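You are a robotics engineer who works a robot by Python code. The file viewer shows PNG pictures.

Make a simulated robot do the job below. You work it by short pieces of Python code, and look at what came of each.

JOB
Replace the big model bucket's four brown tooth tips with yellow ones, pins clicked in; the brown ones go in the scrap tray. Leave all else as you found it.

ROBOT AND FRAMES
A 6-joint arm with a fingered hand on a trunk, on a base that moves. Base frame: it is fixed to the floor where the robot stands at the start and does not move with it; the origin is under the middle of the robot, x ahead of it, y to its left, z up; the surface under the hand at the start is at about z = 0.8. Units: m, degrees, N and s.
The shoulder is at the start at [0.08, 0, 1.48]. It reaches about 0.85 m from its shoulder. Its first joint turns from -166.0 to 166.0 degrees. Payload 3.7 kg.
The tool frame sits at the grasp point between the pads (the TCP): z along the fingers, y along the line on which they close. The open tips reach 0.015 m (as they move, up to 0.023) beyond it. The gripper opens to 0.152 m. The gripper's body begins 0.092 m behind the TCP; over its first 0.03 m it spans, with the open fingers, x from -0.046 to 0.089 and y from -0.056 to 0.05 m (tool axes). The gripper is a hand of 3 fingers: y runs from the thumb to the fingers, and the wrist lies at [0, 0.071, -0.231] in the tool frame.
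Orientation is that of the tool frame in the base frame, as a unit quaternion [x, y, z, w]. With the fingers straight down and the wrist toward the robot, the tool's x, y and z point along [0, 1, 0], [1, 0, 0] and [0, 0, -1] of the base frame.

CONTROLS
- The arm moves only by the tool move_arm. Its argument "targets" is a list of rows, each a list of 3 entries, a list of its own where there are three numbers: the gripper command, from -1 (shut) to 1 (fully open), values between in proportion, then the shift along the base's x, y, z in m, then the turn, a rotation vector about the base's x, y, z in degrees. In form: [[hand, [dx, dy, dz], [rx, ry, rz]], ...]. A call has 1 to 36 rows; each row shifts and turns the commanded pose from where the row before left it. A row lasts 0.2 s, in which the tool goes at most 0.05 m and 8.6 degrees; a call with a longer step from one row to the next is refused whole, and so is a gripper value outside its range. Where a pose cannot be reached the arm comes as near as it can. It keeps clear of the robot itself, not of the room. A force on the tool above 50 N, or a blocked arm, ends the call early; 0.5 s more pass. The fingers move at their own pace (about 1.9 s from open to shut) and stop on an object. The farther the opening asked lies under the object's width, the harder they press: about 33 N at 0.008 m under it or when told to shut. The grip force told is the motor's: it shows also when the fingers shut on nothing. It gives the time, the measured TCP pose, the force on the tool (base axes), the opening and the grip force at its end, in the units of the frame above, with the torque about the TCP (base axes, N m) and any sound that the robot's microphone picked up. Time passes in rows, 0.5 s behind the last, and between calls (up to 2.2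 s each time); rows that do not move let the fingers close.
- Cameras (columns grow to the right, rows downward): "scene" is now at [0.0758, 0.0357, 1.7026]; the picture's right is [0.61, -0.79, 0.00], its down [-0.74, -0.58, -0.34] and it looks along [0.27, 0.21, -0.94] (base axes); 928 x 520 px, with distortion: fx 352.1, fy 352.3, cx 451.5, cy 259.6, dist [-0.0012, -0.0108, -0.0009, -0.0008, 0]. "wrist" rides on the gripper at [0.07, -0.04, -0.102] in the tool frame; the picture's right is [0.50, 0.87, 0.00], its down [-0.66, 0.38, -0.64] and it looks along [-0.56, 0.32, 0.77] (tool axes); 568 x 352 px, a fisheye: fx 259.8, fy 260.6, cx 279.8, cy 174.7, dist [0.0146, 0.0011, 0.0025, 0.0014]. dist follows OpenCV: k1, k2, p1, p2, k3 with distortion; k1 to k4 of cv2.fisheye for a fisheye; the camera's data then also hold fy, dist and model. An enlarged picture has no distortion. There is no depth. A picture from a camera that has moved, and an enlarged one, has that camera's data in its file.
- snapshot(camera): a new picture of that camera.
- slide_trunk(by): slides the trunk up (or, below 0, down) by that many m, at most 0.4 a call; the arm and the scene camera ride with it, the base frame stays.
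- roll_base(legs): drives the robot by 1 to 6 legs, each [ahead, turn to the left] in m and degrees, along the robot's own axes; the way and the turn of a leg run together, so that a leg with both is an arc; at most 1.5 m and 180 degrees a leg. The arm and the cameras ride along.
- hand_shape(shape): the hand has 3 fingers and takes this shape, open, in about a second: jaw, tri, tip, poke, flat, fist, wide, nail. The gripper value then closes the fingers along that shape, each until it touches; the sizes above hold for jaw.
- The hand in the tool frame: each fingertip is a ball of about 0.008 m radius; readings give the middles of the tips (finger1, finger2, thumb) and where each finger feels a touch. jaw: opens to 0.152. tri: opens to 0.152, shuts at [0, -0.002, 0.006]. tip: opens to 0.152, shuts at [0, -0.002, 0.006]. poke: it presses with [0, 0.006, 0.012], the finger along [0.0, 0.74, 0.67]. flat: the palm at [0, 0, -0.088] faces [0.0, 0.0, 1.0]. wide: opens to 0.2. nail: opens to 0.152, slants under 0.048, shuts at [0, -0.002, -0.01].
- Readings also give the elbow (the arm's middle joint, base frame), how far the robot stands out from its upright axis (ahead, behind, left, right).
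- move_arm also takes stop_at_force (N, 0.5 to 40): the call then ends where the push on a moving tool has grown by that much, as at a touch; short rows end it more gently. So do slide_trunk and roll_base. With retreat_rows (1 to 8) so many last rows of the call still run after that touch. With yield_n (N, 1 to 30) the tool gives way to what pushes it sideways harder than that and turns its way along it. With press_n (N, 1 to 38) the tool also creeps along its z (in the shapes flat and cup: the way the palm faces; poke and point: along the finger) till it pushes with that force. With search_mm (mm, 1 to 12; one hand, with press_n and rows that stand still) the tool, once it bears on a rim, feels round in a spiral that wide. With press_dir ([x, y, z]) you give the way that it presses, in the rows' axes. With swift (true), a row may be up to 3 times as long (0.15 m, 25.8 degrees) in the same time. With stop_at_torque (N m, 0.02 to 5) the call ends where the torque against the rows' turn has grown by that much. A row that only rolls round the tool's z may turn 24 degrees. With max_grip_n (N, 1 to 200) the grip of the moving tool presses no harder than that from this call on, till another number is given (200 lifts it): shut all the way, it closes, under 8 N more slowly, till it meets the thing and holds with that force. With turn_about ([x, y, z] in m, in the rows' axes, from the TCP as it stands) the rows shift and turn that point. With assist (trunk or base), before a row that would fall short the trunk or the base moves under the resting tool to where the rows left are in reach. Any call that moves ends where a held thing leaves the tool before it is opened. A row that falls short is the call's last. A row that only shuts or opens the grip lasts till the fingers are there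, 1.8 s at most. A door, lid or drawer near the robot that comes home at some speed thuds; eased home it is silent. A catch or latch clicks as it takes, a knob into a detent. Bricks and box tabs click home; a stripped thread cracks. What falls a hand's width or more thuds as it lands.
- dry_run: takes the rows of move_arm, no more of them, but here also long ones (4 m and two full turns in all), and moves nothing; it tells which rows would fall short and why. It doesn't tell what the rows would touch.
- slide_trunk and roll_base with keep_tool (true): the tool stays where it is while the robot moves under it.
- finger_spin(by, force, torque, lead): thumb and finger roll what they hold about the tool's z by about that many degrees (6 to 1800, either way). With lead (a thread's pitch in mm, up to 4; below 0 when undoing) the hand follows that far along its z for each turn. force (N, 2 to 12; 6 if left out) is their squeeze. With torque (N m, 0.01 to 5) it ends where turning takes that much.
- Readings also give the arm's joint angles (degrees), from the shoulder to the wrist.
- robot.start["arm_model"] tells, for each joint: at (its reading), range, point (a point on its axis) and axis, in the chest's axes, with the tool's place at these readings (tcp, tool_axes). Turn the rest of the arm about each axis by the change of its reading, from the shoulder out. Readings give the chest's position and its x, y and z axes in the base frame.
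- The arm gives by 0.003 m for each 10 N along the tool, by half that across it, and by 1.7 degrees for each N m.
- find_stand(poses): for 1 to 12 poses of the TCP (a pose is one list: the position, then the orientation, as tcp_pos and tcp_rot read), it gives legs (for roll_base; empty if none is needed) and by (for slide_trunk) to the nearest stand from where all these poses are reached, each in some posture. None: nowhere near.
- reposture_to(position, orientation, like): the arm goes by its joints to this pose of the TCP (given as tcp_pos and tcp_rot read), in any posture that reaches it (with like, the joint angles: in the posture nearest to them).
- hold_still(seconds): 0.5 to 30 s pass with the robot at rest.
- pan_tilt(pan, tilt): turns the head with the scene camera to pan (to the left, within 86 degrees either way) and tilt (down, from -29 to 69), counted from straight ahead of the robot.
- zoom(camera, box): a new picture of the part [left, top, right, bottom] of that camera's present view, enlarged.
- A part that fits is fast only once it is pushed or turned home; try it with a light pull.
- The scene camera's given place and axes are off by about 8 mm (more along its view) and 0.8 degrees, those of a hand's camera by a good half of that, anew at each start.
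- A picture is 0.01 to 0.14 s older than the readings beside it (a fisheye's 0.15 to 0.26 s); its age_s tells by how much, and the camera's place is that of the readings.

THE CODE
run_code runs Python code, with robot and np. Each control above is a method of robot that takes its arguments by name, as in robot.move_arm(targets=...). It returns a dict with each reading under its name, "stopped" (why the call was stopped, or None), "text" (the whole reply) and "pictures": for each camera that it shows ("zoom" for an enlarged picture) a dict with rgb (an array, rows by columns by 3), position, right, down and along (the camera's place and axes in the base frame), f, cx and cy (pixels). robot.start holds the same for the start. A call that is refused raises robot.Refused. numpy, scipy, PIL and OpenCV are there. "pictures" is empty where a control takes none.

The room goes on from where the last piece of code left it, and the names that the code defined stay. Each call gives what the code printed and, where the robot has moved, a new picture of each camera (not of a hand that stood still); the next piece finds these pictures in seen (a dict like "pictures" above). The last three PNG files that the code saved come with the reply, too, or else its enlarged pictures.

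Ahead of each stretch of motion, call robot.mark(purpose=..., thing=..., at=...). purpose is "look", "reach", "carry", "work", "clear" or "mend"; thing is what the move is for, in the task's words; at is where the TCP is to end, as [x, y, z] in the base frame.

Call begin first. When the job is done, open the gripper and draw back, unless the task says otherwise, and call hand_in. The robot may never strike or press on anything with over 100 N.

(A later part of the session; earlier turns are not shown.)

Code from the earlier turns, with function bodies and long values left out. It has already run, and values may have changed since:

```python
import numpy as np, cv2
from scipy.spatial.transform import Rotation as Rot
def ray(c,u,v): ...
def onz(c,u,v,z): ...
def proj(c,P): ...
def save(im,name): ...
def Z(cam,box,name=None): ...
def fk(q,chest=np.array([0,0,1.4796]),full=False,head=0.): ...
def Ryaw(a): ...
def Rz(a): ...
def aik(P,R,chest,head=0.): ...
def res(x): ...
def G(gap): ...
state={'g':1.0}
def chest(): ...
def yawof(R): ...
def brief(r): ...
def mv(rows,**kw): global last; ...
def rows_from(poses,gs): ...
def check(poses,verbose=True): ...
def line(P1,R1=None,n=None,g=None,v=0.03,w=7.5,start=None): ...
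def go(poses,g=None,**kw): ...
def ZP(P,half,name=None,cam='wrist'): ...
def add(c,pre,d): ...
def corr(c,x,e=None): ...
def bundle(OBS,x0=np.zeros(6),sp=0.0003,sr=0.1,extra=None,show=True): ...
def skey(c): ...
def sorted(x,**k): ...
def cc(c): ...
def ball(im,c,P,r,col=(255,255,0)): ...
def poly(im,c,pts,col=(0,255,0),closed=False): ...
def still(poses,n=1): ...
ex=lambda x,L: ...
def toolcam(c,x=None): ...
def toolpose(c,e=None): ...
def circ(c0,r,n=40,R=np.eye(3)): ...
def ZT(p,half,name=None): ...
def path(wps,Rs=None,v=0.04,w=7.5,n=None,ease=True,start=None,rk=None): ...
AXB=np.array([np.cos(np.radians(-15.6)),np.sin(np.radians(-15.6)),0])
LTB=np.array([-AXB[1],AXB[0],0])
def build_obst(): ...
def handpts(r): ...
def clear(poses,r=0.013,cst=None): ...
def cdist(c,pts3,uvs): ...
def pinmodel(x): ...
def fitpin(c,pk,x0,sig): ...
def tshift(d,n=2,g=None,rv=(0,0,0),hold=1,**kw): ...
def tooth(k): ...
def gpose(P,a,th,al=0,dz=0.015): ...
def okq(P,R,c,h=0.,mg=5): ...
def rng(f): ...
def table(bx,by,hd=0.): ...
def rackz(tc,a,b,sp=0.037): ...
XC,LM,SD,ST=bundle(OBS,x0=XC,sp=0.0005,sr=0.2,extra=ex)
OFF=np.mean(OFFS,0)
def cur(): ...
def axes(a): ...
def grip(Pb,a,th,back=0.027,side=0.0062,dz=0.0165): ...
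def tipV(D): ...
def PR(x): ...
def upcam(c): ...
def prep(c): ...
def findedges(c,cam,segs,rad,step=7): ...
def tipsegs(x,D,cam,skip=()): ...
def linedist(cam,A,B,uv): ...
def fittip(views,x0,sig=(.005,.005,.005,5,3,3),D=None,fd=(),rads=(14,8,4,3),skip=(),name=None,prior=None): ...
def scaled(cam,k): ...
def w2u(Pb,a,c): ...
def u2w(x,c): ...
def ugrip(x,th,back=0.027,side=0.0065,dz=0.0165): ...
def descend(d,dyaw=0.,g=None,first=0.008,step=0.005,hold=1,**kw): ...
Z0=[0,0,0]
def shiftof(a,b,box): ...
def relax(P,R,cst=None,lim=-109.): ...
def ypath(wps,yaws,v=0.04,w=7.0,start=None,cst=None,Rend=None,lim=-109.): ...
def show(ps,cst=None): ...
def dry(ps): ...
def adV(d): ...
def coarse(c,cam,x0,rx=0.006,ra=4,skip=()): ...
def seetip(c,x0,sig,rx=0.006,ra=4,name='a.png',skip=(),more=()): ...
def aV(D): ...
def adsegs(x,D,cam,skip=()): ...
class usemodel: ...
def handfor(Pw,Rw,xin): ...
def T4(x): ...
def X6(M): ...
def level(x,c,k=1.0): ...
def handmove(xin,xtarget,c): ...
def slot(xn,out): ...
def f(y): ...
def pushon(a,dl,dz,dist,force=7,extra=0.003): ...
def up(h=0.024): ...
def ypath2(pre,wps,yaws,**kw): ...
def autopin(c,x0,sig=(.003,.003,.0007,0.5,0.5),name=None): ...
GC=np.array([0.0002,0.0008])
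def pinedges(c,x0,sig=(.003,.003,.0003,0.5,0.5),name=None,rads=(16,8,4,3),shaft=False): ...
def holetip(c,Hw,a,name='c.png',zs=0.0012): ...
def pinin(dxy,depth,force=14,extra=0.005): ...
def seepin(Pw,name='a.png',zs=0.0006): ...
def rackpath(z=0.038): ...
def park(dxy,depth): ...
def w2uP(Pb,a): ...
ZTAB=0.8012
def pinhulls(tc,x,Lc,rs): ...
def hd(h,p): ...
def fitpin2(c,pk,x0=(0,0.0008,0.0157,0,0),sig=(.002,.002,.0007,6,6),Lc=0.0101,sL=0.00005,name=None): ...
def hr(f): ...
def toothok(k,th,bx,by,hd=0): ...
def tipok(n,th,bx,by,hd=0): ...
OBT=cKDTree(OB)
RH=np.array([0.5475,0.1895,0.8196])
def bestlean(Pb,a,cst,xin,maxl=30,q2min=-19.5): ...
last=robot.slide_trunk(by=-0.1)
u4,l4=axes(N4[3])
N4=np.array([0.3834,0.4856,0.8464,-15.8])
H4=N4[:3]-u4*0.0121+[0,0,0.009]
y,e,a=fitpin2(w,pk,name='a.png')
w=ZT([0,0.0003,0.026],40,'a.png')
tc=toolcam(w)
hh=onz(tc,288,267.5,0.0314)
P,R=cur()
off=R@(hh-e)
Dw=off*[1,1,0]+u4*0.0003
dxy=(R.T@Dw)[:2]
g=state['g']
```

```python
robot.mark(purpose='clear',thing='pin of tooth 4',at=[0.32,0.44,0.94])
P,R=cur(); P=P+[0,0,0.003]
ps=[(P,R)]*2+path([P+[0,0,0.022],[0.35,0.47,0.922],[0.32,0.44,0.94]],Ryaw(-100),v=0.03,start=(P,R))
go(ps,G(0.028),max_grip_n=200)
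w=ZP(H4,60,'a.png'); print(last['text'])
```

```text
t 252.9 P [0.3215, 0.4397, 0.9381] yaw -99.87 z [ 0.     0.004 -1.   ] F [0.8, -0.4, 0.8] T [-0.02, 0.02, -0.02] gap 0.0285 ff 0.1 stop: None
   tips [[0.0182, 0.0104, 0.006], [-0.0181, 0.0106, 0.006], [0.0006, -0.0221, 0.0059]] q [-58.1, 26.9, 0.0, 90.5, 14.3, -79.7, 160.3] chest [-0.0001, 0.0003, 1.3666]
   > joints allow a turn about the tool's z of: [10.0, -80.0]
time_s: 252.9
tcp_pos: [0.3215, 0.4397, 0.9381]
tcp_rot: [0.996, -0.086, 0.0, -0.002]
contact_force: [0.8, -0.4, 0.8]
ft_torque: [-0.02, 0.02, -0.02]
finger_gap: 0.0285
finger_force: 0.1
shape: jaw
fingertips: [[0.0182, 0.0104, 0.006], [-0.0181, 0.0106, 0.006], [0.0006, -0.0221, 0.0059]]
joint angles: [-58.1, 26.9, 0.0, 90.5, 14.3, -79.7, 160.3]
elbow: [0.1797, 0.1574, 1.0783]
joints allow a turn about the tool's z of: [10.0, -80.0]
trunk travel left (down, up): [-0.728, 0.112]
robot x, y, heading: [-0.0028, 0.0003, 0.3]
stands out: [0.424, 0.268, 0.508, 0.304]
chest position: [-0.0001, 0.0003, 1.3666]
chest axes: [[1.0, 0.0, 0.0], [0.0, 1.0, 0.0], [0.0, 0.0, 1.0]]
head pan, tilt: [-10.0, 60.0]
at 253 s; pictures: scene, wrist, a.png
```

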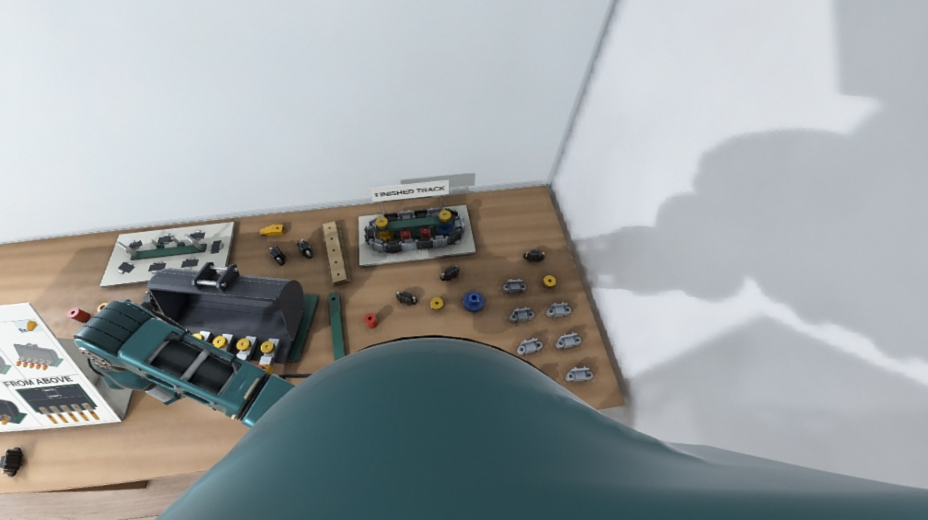

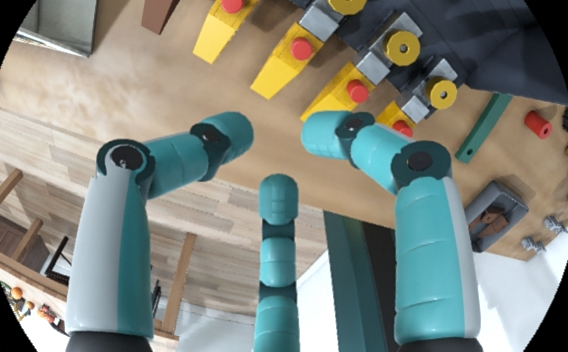

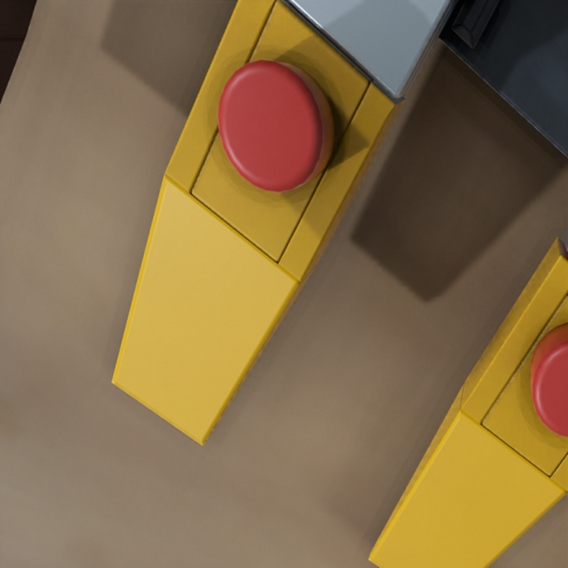

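```python
Aw=np.array([0.7229-0.004,0.3455-0.006,ZTAB])
T5b=N4[:3]+LTB*0.0521-[0,0,0.0088]; H5=H4+LTB*0.0521
poses=dict(A=grip(Aw,-96.7,300,0.0255,0.0095),T5=grip(T5b,-15.7,300,0.0255,0.0095),T5o=grip(T5b-AXB*0.036+[0,0,0.045],-15.7,300,0.0255,0.0095),rack=(RH+[0,0,0.017],Ryaw(135)),tray=grip([0.185,0.018,0.83],183,300,0.0255,0.0095))
for bx,by in [(0.16,0.22),(0.16,0.25),(0.18,0.22),(0.18,0.25),(0.19,0.20),(0.15,0.28),(0.17,0.28)]:
  for h in (1.3666,):
    c=np.array([bx,by,h]); out=[]
    for nm,(P,R) in poses.items():
        s=aik(P,R,c,0); out.append(nm+str(s[0].round(0).astype(int).tolist() if s else None))
    print(bx,by,h,' '.join(out)); 
    s=aik(*poses['A'],c,0)
    if s:
        _,_,pts,_=fk(s[0],c,True,0); S=np.array([pts[2]+(pts[4]-pts[2])*t for t in np.linspace(0,1,6)]+[pts[1]+(pts[2]-pts[1])*t for t in (0.5,0.75)]); d,j=OBT.query(S); print('     elbow',pts[2].round(3),'arm clearance',(d-0.065).round(3))
c,h=chest(); P,R=cur(); qa=aik(P,R,c,h)[0]
for Ps in ([0.14,0.27,0.93],[0.16,0.27,0.92]):
    qb=aik(Ps,Ryaw(195),c,h)[0]; print(qa.round(0),qb.round(0))
    ps=[fk(qa+(qb-qa)*t,c,False,h) for t in np.linspace(0,1,15)]
    for p,r in ps: print(p.round(3),r[:,2].round(2),(p+r@[0.074,-0.042,-0.108]).round(3))
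    Hh=handpts(0.022); print(min((OBT.query(Hh[:,:3]@r.T+p)[0]-Hh[:,3]).min() for p,r in ps))
```

```text
0.16 0.22 1.3666 A[-24, 44, 32, -41, -80, -80] T5[-78, 5, 105, -35, -89, -122] T5o[-84, 8, 111, -38, -100, -123] rack[-4, -6, 113, -30, -80, -133] tray[80, -20, 127, -36, -89, -118]
     elbow [0.48  0.328 1.147] arm clearance [0.094 0.07  0.055 0.054 0.068 0.03  0.236 0.161]
0.16 0.25 1.3666 A[-21, 40, 41, -41, -81, -86] T5[-77, 0, 111, -35, -89, -124] T5o[-84, 3, 117, -38, -101, -125] rack[2, -6, 113, -27, -77, -138] tray[81, -15, 124, -36, -89, -120]
     elbow [0.468 0.338 1.126] arm clearance [0.072 0.053 0.041 0.044 0.063 0.03  0.223 0.144]
0.18 0.22 1.3666 A[-25, 37, 45, -40, -86, -84] T5[-82, 4, 106, -36, -91, -120] T5o[-88, 7, 112, -39, -102, -121] rack[-5, -10, 117, -30, -80, -132] tray[87, -21, 128, -34, -85, -123]
     elbow [0.473 0.32  1.117] arm clearance [0.069 0.047 0.037 0.043 0.063 0.03  0.222 0.142]
0.18 0.25 1.3666 A[-22, 34, 52, -40, -86, -88] T5[-81, -1, 111, -36, -92, -121] T5o[-88, 3, 118, -39, -103, -122] rack[2, -10, 117, -27, -77, -138] tray[87, -16, 124, -34, -86, -125]
     elbow [0.464 0.332 1.103] arm clearance [0.053 0.035 0.027 0.036 0.06  0.03  0.211 0.129]
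0.19 0.2 1.3666 A[-28, 37, 45, -40, -87, -82] T5[-84, 7, 102, -37, -92, -118] T5o[-90, 11, 108, -40, -102, -119] rack[-10, -11, 118, -32, -82, -128] tray[90, -25, 130, -33, -82, -125]
     elbow [0.478 0.31  1.117] arm clearance [0.072 0.048 0.038 0.045 0.065 0.03  0.225 0.146]
0.15 0.28 1.3666 A[-17, 39, 41, -41, -79, -88] T5[-73, -4, 115, -33, -88, -127] T5o[-81, -2, 123, -37, -100, -127] rack[9, -4, 111, -23, -74, -144] tray[80, -10, 119, -36, -91, -120]
     elbow [0.462 0.353 1.125] arm clearance [0.069 0.053 0.039 0.041 0.062 0.03  0.22  0.141]
0.17 0.28 1.3666 A[-18, 34, 52, -40, -83, -91] T5[-77, -5, 116, -35, -90, -124] T5o[-85, -2, 123, -38, -102, -124] rack[9, -7, 115, -23, -74, -145] tray[85, -10, 119, -35, -88, -123]
     elbow [0.458 0.348 1.102] arm clearance [0.048 0.034 0.025 0.033 0.059 0.03  0.207 0.125]
[-58.  27.  91.  14. -80. 161.] [ -92.   -2.  130.  -42. -111. -125.]
[0.32  0.44  0.939] [ 0.  0. -1.] [0.4   0.468 1.047]
[0.34  0.426 0.939] [ 0.27 -0.05 -0.96] [0.377 0.483 1.058]
[0.358 0.423 0.948] [ 0.51 -0.03 -0.86] [0.346 0.496 1.064]
[0.368 0.429 0.965] [ 0.7   0.06 -0.72] [0.307 0.503 1.063]
[0.367 0.442 0.983] [ 0.8   0.22 -0.57] [0.266 0.501 1.055]
[0.353 0.458 0.999] [ 0.81  0.4  -0.44] [0.226 0.49  1.041]
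[0.328 0.473 1.01 ] [ 0.73  0.58 -0.36] [0.191 0.468 1.023]
[0.295 0.483 1.012] [ 0.6   0.73 -0.34] [0.165 0.438 1.005]
[0.257 0.484 1.005] [ 0.42  0.82 -0.38] [0.149 0.4   0.989]
[0.219 0.473 0.992] [ 0.24  0.85 -0.48] [0.143 0.359 0.978]
[0.185 0.45  0.974] [ 0.08  0.79 -0.61] [0.146 0.318 0.975]
[0.159 0.416 0.955] [-0.03  0.66 -0.75] [0.156 0.281 0.981]
[0.142 0.372 0.94 ] [-0.08  0.47 -0.88] [0.17  0.249 0.994]
[0.136 0.322 0.93 ] [-0.07  0.24 -0.97] [0.186 0.225 1.014]
[0.14 0.27 0.93] [ 0.  0. -1.] [0.2   0.21  1.038]
0.07409083673730224
[-58.  27.  91.  14. -80. 161.] [ -87.   -3.  129.  -40. -107. -126.]
[0.32  0.44  0.939] [ 0.  0. -1.] [0.4   0.468 1.047]
[0.343 0.426 0.938] [ 0.27 -0.05 -0.96] [0.38  0.482 1.058]
[0.362 0.421 0.947] [ 0.51 -0.03 -0.86] [0.351 0.494 1.063]
[0.374 0.426 0.962] [ 0.69  0.06 -0.72] [0.314 0.5   1.062]
[0.375 0.438 0.98 ] [ 0.8   0.21 -0.57] [0.275 0.499 1.053]
[0.364 0.454 0.996] [ 0.81  0.39 -0.44] [0.237 0.487 1.038]
[0.341 0.469 1.006] [ 0.74  0.57 -0.35] [0.204 0.466 1.02 ]
[0.309 0.479 1.007] [ 0.6   0.73 -0.33] [0.179 0.436 1.   ]
[0.273 0.481 1.   ] [ 0.43  0.82 -0.37] [0.164 0.399 0.983]
[0.236 0.471 0.986] [ 0.25  0.85 -0.47] [0.159 0.358 0.971]
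[0.203 0.449 0.968] [ 0.09  0.79 -0.6 ] [0.162 0.317 0.968]
[0.177 0.415 0.948] [-0.03  0.67 -0.75] [0.173 0.28  0.972]
[0.161 0.372 0.931] [-0.08  0.47 -0.88] [0.189 0.248 0.985]
[0.156 0.322 0.921] [-0.07  0.24 -0.97] [0.205 0.224 1.004]
[0.16 0.27 0.92] [ 0.  0. -1.] [0.22  0.21  1.028]
0.0719216459860096
at 253 s; pictures: none, as the robot has not moved
```

```python
Ps=np.array([0.15,0.27,0.922]); Rs=Ryaw(195); qb=aik(Ps,Rs,*chest())[0]; print(qb)
robot.mark(purpose='reach',thing='pin of tooth 5',at=[0.386,0.539,0.872])
last=robot.reposture_to(position=[float(v) for v in Ps-OFF],orientation=[float(v) for v in Rot.from_matrix(Rs).as_quat()],like=[float(v) for v in (qb[0],qb[1],0,qb[2],qb[3],qb[4],qb[5])])
brief(last); print(last['text']); print(cur())
```

```text
[ -89.583    -2.3744  129.0763  -40.8611 -108.6997 -125.3035]
t 258.9 P [0.1513, 0.2693, 0.9213] yaw -165.05 z [ 0.002 -0.001 -1.   ] F [-0.5, -0.2, 0.6] T [0.0, -0.02, 0.01] gap 0.0285 ff 0.2 stop: None
   tips [[0.0182, 0.0104, 0.006], [-0.0181, 0.0106, 0.006], [0.0006, -0.0221, 0.0059]] q [-89.2, -2.5, 0.0, 128.8, -40.6, -108.3, -125.3] chest [-0.0002, 0.0004, 1.3665]
time_s: 258.9
tcp_pos: [0.1513, 0.2693, 0.9213]
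tcp_rot: [0.793, -0.609, 0.001, 0.0]
contact_force: [-0.5, -0.2, 0.6]
ft_torque: [0.0, -0.02, 0.01]
finger_gap: 0.0285
finger_force: 0.2
shape: jaw
fingertips: [[0.0182, 0.0104, 0.006], [-0.0181, 0.0106, 0.006], [0.0006, -0.0221, 0.0059]]
joint angles: [-89.2, -2.5, 0.0, 128.8, -40.6, -108.3, -125.3]
elbow: [0.0801, 0.0221, 1.0268]
trunk travel left (down, up): [-0.728, 0.112]
robot x, y, heading: [-0.0028, 0.0003, 0.3]
stands out: [0.268, 0.268, 0.323, 0.304]
chest position: [-0.0002, 0.0004, 1.3665]
chest axes: [[1.0, 0.0, 0.0], [0.0, 1.0, -0.0002], [0.0, 0.0002, 1.0]]
head pan, tilt: [-10.0, 60.0]
(array([0.15  , 0.2706, 0.922 ]), array([[ 0.2578, -0.9662, -0.0004],
       [-0.9662, -0.2578, -0.002 ],
       [ 0.0018,  0.0008, -1.    ]]))
at 259 s; pictures: scene, wrist
```

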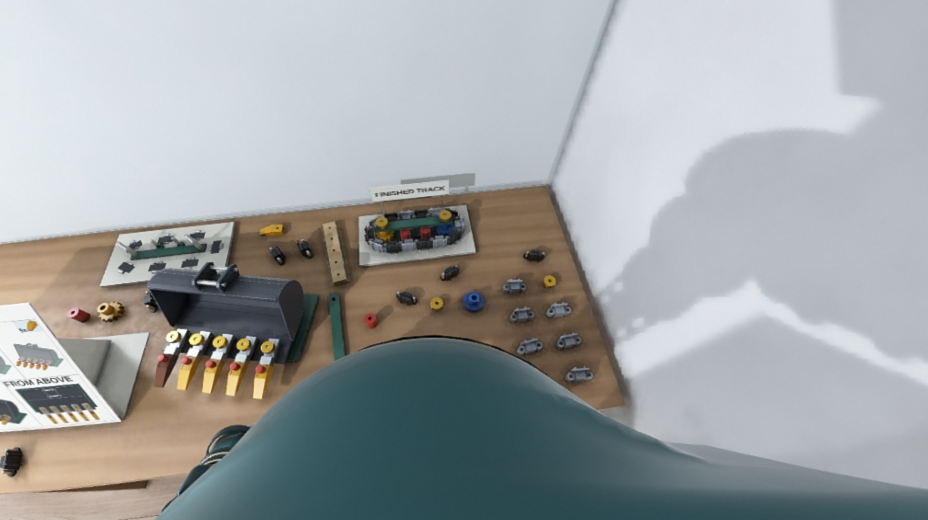

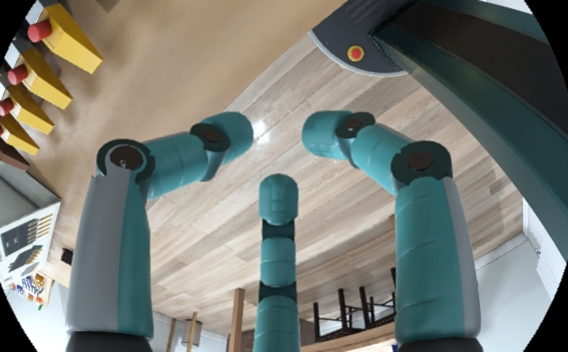

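```python
w=Z('wrist',[290,0,568,200]); ww=corr(w,XC); I=w['rgb'].copy()
def pl(P,col): cv2.polylines(I,[np.round(proj(ww,P)).astype(np.int32)],False,col,1)
t=np.radians(np.arange(60,200,3))
for z in (0.2,0.25): pl(np.c_[0.268*np.cos(t),0.268*np.sin(t),z+0*t],(0,255,0))
for x_,y_ in ((-0.075,0.115),(-0.19,0.115),(-0.075,-0.115)): pl(np.linspace([x_,y_,0.25],[x_,y_,1.1],20),(255,0,0))
pl(np.linspace([0.157,0.15,0.8012],[0.157,0.35,0.8012],20),(0,0,255))
save(I,'a.png')
def sim(legs,p=(-0.0028,0.0003,0.3)):
    x,y,h=p; out=[]
    for s,a in legs:
        for k in range(20):
            hm=np.radians(h+a/40); x+=s/20*np.cos(hm); y+=s/20*np.sin(hm); h+=a/20; out.append((x,y,h))
    return np.array(out)
legs=[[0,82],[0.104,0],[0.1645*np.radians(82.3),-82.3]]; T=sim(legs); print(T[-1])
cs=np.array([[-0.075,-0.115],[-0.19,-0.115],[-0.075,0.115],[-0.19,0.115]])
print(max((x+cs@[np.cos(np.radians(h)),-np.sin(np.radians(h))]).max() for x,y,h in T))
print(np.array([[x,y,0]+Rz(h)@Ps for x,y,h in T[::5]]).round(2))
```

```text
[ 0.1742  0.2459 -0.    ]
0.11504866734433664
[[ 0.13  0.28  0.92]
 [ 0.02  0.31  0.92]
 [-0.09  0.3   0.92]
 [-0.19  0.25  0.92]
 [-0.25  0.19  0.92]
 [-0.25  0.22  0.92]
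 [-0.24  0.24  0.92]
 [-0.24  0.27  0.92]
 [-0.22  0.32  0.92]
 [-0.11  0.44  0.92]
 [ 0.03  0.52  0.92]
 [ 0.19  0.54  0.92]]
at 259 s; pictures: a.png
```

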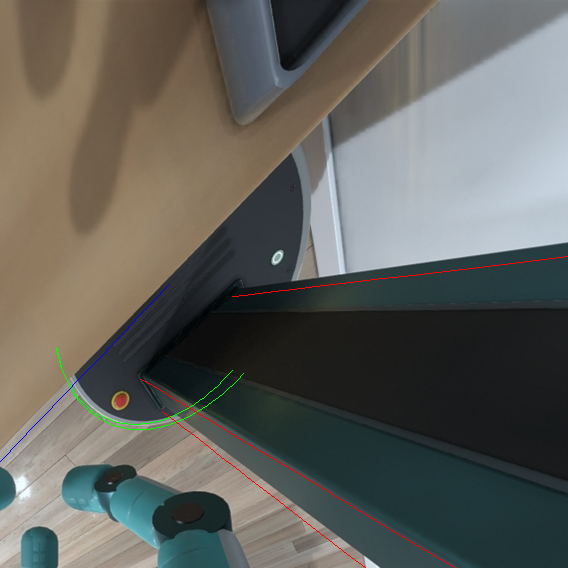

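```python
def onx(c,u,v,x):
    o,d=ray(c,u,v); return o+d*(x-o[0])/d[0]
for xx in (-0.065,-0.075,-0.085,-0.095):
    print(xx,[onx(ww,u,v,xx).round(3).tolist() for u,v in [(560,243),(400,266),(250,286)]],'dark',[onx(ww,u,v,xx).round(3).tolist() for u,v in [(560,309),(560,489)]])
for xx in (-0.19,-0.21): print([onx(ww,u,v,xx).round(3).tolist() for u,v in [(335,565),(170,420)]])
save(cv2.resize(np.clip((w['rgb']/255.)**0.55*255,0,255).astype(np.uint8),None,fx=1.6,fy=1.6),'a.png')
```

```text
-0.065 [[-0.065, -0.117, 0.712], [-0.065, -0.117, 0.593], [-0.065, -0.123, 0.307]] dark [[-0.065, -0.057, 0.774], [-0.065, 0.057, 0.894]]
-0.075 [[-0.075, -0.129, 0.7], [-0.075, -0.13, 0.577], [-0.075, -0.135, 0.28]] dark [[-0.075, -0.068, 0.765], [-0.075, 0.051, 0.889]]
-0.085 [[-0.085, -0.142, 0.689], [-0.085, -0.142, 0.561], [-0.085, -0.148, 0.254]] dark [[-0.085, -0.078, 0.755], [-0.085, 0.045, 0.884]]
-0.095 [[-0.095, -0.154, 0.677], [-0.095, -0.155, 0.545], [-0.095, -0.161, 0.227]] dark [[-0.095, -0.088, 0.746], [-0.095, 0.039, 0.88]]
[[-0.19, 0.131, 0.829], [-0.19, 0.12, 0.324]]
[[-0.21, 0.127, 0.82], [-0.21, 0.115, 0.289]]
at 259 s; pictures: a.png
```

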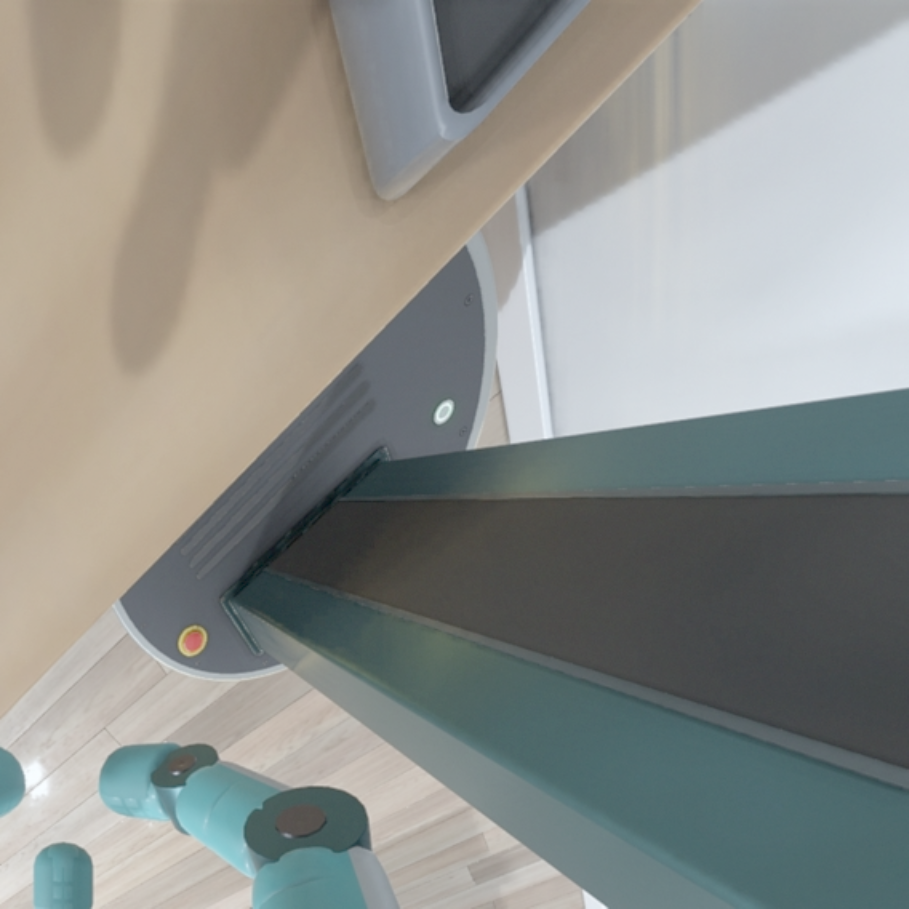

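```python
legs=[[0.,84.],[0.095,0.],[float(0.1685*np.radians(84.3)),-84.3]]; print(sim(legs)[-1])
robot.mark(purpose='reach',thing='pin of tooth 5',at=[0.386,0.539,0.872])
last=robot.roll_base(legs=legs); brief(last); print(last['text']); print(cur())
```

```text
[ 0.1743  0.2466 -0.    ]
t 267.4 P [0.3396, 0.5084, 0.9209] yaw -166.51 z [ 0. -0. -1.] F [-0.7, -0.5, -0.3] T [0.01, 0.01, 0.03] gap 0.0285 ff 0.1 stop: None
   tips [[0.0182, 0.0104, 0.006], [-0.0181, 0.0106, 0.006], [0.0006, -0.0221, 0.0059]] q [-89.2, -2.6, 0.0, 128.9, -40.6, -108.3, -125.2] chest [0.1815, 0.2429, 1.367]
   > cut short: leg 3
time_s: 267.4
tcp_pos: [0.3396, 0.5084, 0.9209]
tcp_rot: [0.785, -0.619, 0.0, 0.0]
contact_force: [-0.7, -0.5, -0.3]
ft_torque: [0.01, 0.01, 0.03]
finger_gap: 0.0285
finger_force: 0.1
shape: jaw
fingertips: [[0.0182, 0.0104, 0.006], [-0.0181, 0.0106, 0.006], [0.0006, -0.0221, 0.0059]]
joint angles: [-89.2, -2.6, 0.0, 128.9, -40.6, -108.3, -125.2]
elbow: [0.2617, 0.2622, 1.0259]
trunk travel left (down, up): [-0.728, 0.112]
robot x, y, heading: [0.1803, 0.2419, -1.4]
stands out: [0.268, 0.268, 0.323, 0.304]
chest position: [0.1815, 0.2429, 1.367]
chest axes: [[0.9997, -0.0252, 0.0002], [0.0252, 0.9997, -0.0001], [-0.0002, 0.0001, 1.0]]
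head pan, tilt: [-10.0, 60.0]
cut short: leg 3
(array([0.3378, 0.5093, 0.9218]), array([[ 0.2343, -0.9722,  0.0011],
       [-0.9722, -0.2343,  0.0007],
       [-0.0004, -0.0012, -1.    ]]))
at 267 s; pictures: scene, wrist
```

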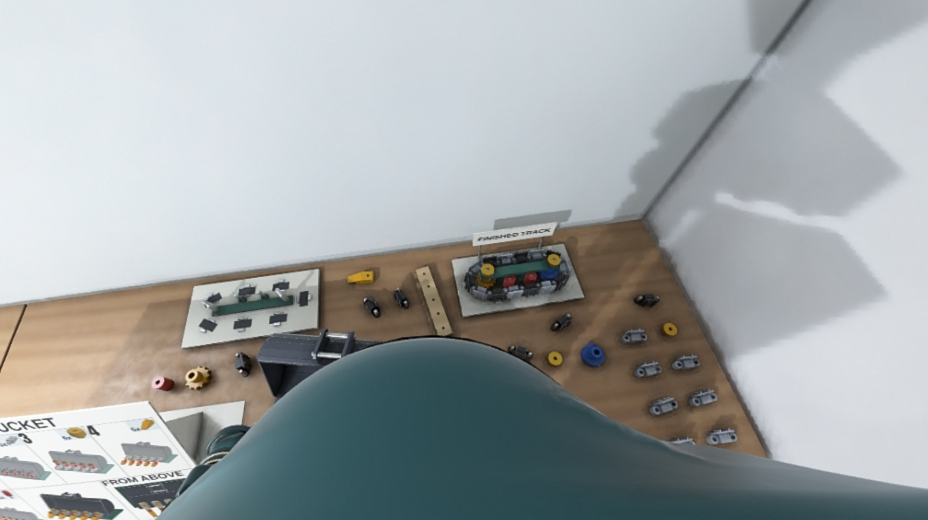

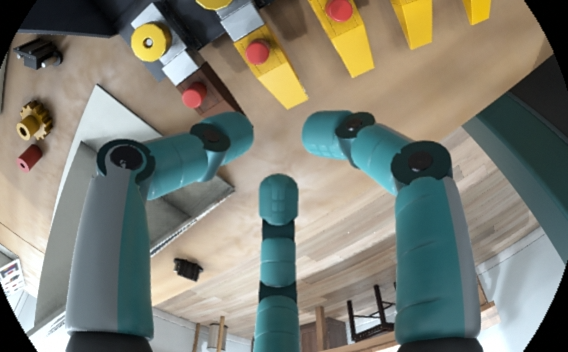

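```python
P,R=cur()
for nm,Hh_ in (('5',H5),('4',H4)):
    p=R.T@(Hh_-P); w=ZT(p-[0,0,0.007],34)
    x0=autopin(w,np.r_[p,0,0],sig=(.01,.01,.0001,0.1,0.1)); x,e=pinedges(w,np.r_[x0[:2],p[2],0,0],sig=(.003,.003,.001,0.4,0.4),name='a.png' if nm=='5' else 'b.png')
    print(nm,P+R@x[:3],Hh_)
    if nm=='5': H5n=P+R@x[:3]
c=robot.snapshot(camera='wrist')['pictures']['wrist']; w=Z('wrist',[20,60,260,300],'c.png')
```

```text
pin base mm [-18.79 -53.31  66.55] tilt [-0.   -0.04] n 178 rms 1.33
pin base mm [-19.62 -53.54  68.67] tilt [ 0.1  -0.28] end [-19.68 -53.56  79.57] n 122 rms 0.49
5 [0.3853 0.541  0.8532] [0.3858 0.5391 0.8554]
pin base mm [ 26.88 -29.29  66.5 ] tilt [-0.   -0.04] n 179 rms 2.82
pin base mm [ 26.28 -29.01  68.31] tilt [-0.66 -0.23] end [ 26.23 -28.88  79.21] n 122 rms 0.61
4 [0.3722 0.4906 0.8535] [0.3718 0.4889 0.8554]
at 267 s; pictures: a.png, b.png, c.png
```

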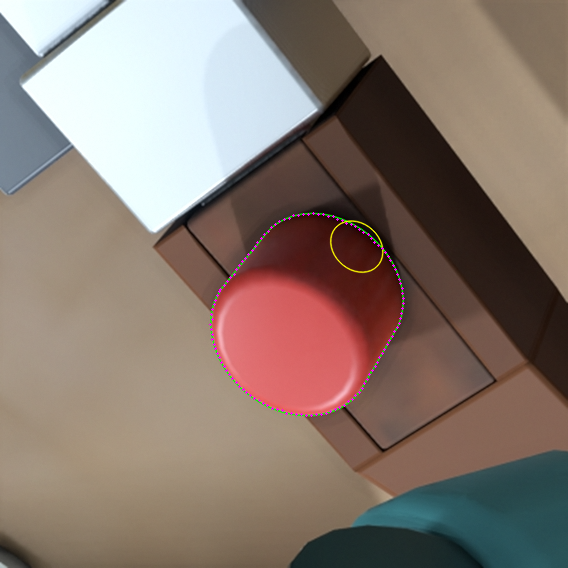

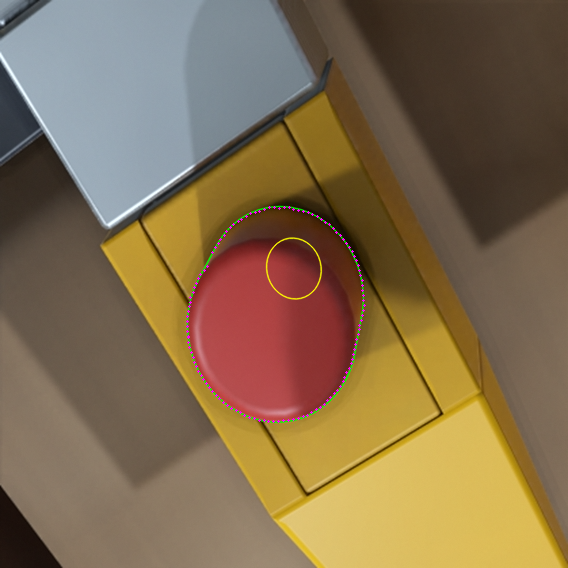

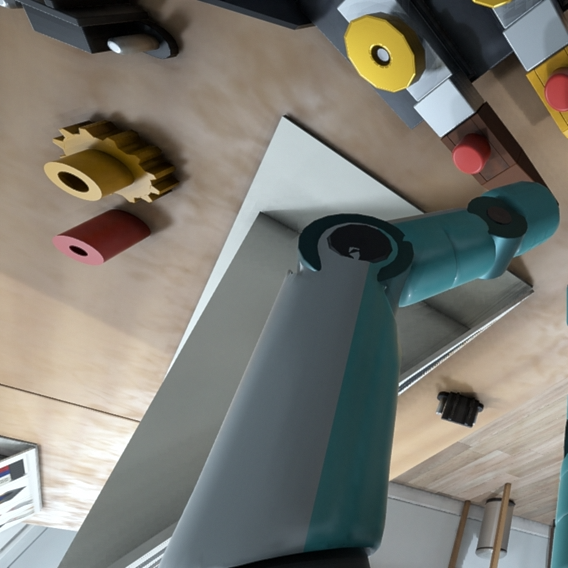

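```python
H5=np.array([0.3853,0.5400,0.8550]); R1=Ryaw(-168.); hov=H5+[0,0,0.037]-R1@np.r_[GC,0]
ps=path([hov+[-0.014,-0.009,0.014],hov],R1,v=0.025)
check(ps); clear(ps,0.022); clear([(hov-[0,0,0.022],R1)],0.022)
if dry(ps):
    go(still(ps,3)); x=seepin(H5)
```

```text
q min [ -90.   -2.  117.  -41. -109. -126.] max [ -80.    2.  129.  -37.  -99. -125.] max step [3. 1. 3. 1. 3. 1.] margin 6.4
clearance (np.float64(0.0244), 5, 24, array([0.408, 0.545, 0.887]), array([0.431, 0.528, 0.866]))
clearance (np.float64(0.0155), 0, 25, array([0.412, 0.546, 0.873]), array([0.431, 0.528, 0.866]))
dry: every row is in reach
t 269.0 P [0.3867, 0.5392, 0.8902] yaw -168.23 z [-0.004  0.001 -1.   ] F [0.8, -0.8, 0.3] T [0.01, -0.01, 0.0] gap 0.0285 ff 0.0 stop: None
   tips [[0.0182, 0.0104, 0.006], [-0.0181, 0.0106, 0.006], [0.0006, -0.0221, 0.0059]] q [-79.8, 1.4, 0.0, 117.3, -36.3, -98.2, -125.5] chest [0.1817, 0.2428, 1.3669]
   > mean force: [0.51, 0.24, -0.11]
   > joints allow a turn about the tool's z of: [30.0, -40.0]
pin base mm [ 0.91  1.3  37.17] tilt [-0.02 -0.03] n 193 rms 1.43
pin base mm [ 0.42  1.6  38.17] tilt [-0.11 -0.23] end [ 0.38  1.62 49.07] n 121 rms 0.54
expected [ 0.0462  0.3807 37.0873]
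at 269 s; pictures: scene, wrist, a.png
```

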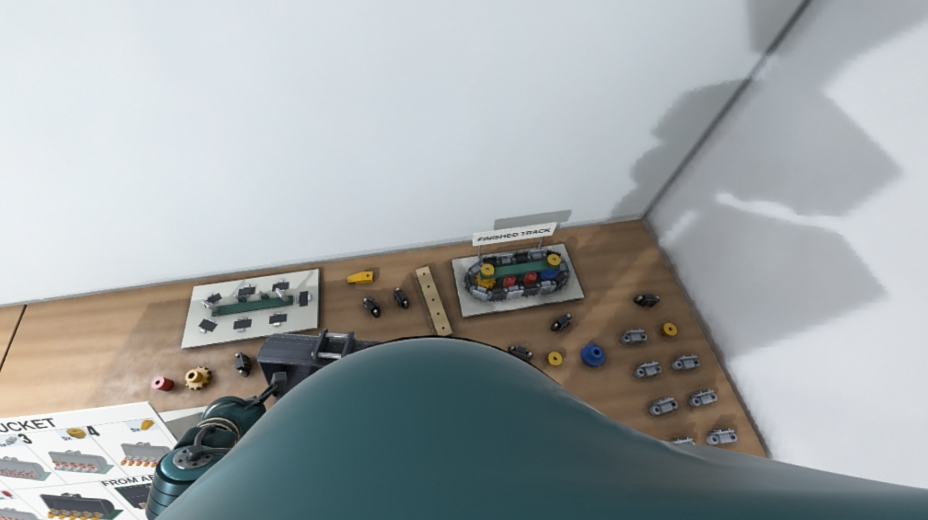

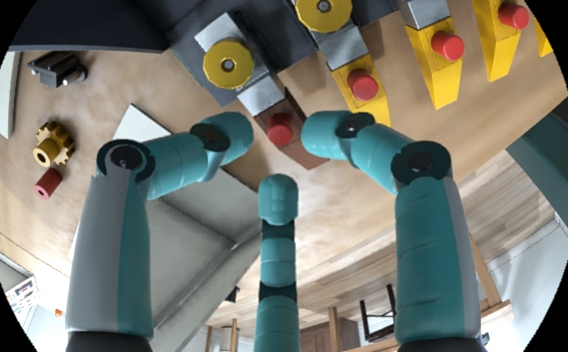

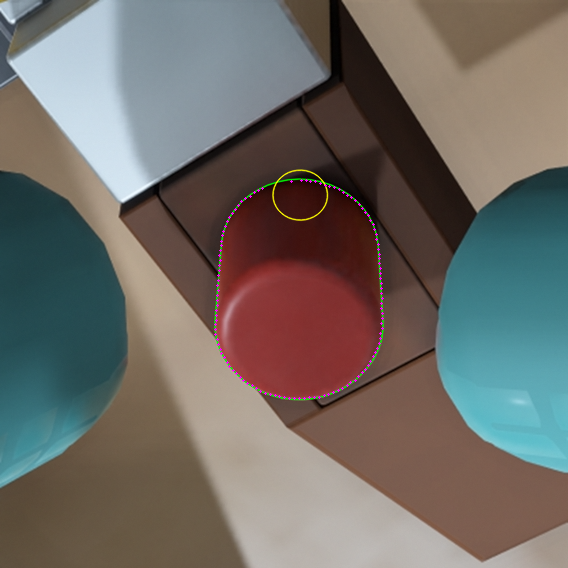

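```python
descend([x[0]-GC[0],x[1]-GC[1],x[2]-0.0166],stop_at_force=4,hold=2)
w=ZT([0,0.0008,0.009],42)
x0=autopin(w,[0.0002,0.0008,0.0166,0,0],sig=(.003,.003,.0005,0.3,0.3))
x,e=pinedges(w,x0,sig=(.003,.003,.0015,0.4,0.4),name='a.png'); print(cur())
```

```text
t 270.5 P [0.387, 0.5394, 0.8703] yaw -168.23 z [-0.004  0.001 -1.   ] F [0.5, 0.5, -1.1] T [0.01, 0.01, 0.0] gap 0.0285 ff 0.1 stop: None
   tips [[0.0182, 0.0104, 0.006], [-0.0181, 0.0106, 0.006], [0.0006, -0.0221, 0.0059]] q [-80.0, 0.2, 0.0, 113.9, -36.1, -94.6, -122.6] chest [0.1818, 0.2428, 1.367]
   > mean force: [0.69, 0.19, 0.41]
   > joints allow a turn about the tool's z of: [30.0, -40.0]
pin base mm [-0.23  0.56 17.1 ] tilt [ 0.15 -0.3 ] n 233 rms 1.23
pin base mm [-0.11  0.53 17.08] tilt [ 0.07 -0.32] end [-0.17  0.52 27.98] n 147 rms 0.49
(array([0.3855, 0.5398, 0.8712]), array([[ 0.2044, -0.9789, -0.0046],
       [-0.9789, -0.2044,  0.0018],
       [-0.0027,  0.0041, -1.    ]]))
at 271 s; pictures: scene, wrist, a.png
```

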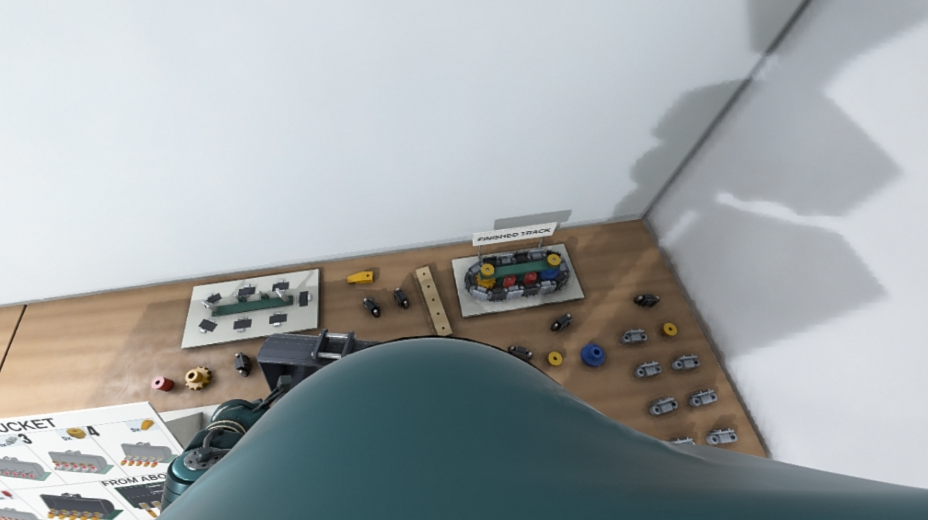

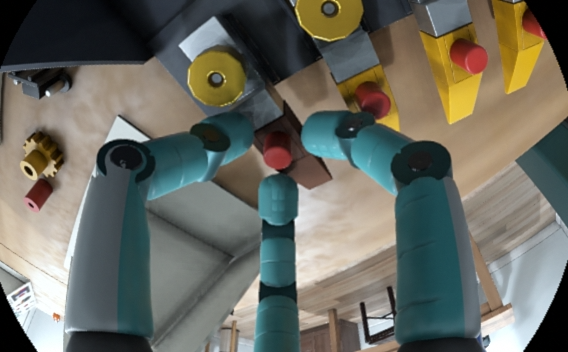

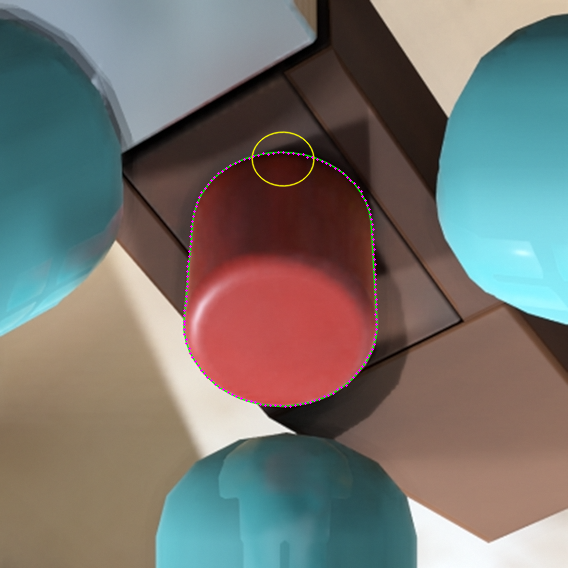

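```python
P,R=cur(); D=R@np.array([-0.0002,-0.0002,0.0006]); D2=np.array([0,0,-0.0007])
mv([[G(0.018),list(map(float,D)),Z0],[G(0.011),list(map(float,D2)),Z0],[G(0.008),Z0,Z0],[G(0.0058),Z0,Z0],[G(0.0058),Z0,Z0]],max_grip_n=21)
w=ZT([0,0.0003,0.016],48,'b.png')
if last['finger_force']>10 and last['text'].count('-, ')==0:
    robot.mark(purpose='work',thing='pin of tooth 5',at=[0.386,0.54,0.902])
    g=G(0.0058)
    mv([[g,[0,0,0.002],Z0]]*2+[[g,[0,0,0.004],Z0]]*7,stop_at_force=25)
    w=ZT([0,0.0003,0.02],48,'a.png')
```

```text
t 272.4 P [0.3864, 0.5397, 0.8682] yaw -168.23 z [-0.004  0.001 -1.   ] F [-0.1, -0.2, 0.4] T [0.02, -0.01, -0.04] gap 0.0184 ff 19.3 stop: None
   tips [[0.0109, 0.0064, 0.004], [-0.0102, 0.0063, 0.0025], [-0.0004, -0.0127, 0.0034]] q [-80.0, 0.1, 0.0, 113.6, -36.1, -94.3, -122.3] chest [0.1817, 0.2427, 1.3669]
   > mean force: [0.05, -0.3, -0.24]
   > touch: [[0.0068, 0.0023, 0.0041], [-0.0047, 0.0017, 0.0029], [-0.0002, -0.0077, 0.0046]]
   > joints allow a turn about the tool's z of: [30.0, -40.0]
t 274.7 P [0.3868, 0.5408, 0.9017] yaw -168.14 z [-0.004  0.001 -1.   ] F [-0.2, 0.7, 0.7] T [-0.03, -0.01, 0.01] gap 0.0183 ff 21.2 stop: None
   tips [[0.0109, 0.0064, 0.004], [-0.0091, 0.0045, 0.0027], [-0.0004, -0.0127, 0.0034]] q [-80.0, 2.0, 0.0, 118.7, -36.6, -100.0, -126.6] chest [0.1817, 0.2427, 1.3669]
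   > touch: [[0.0054, 0.0032, 0.0037], [-0.0058, 0.001, 0.003], [0.0001, -0.0084, 0.0035]]
   > joints allow a turn about the tool's z of: [20.0, -40.0]
   > heard: pop
at 275 s; pictures: scene, wrist, b.png, a.png
```

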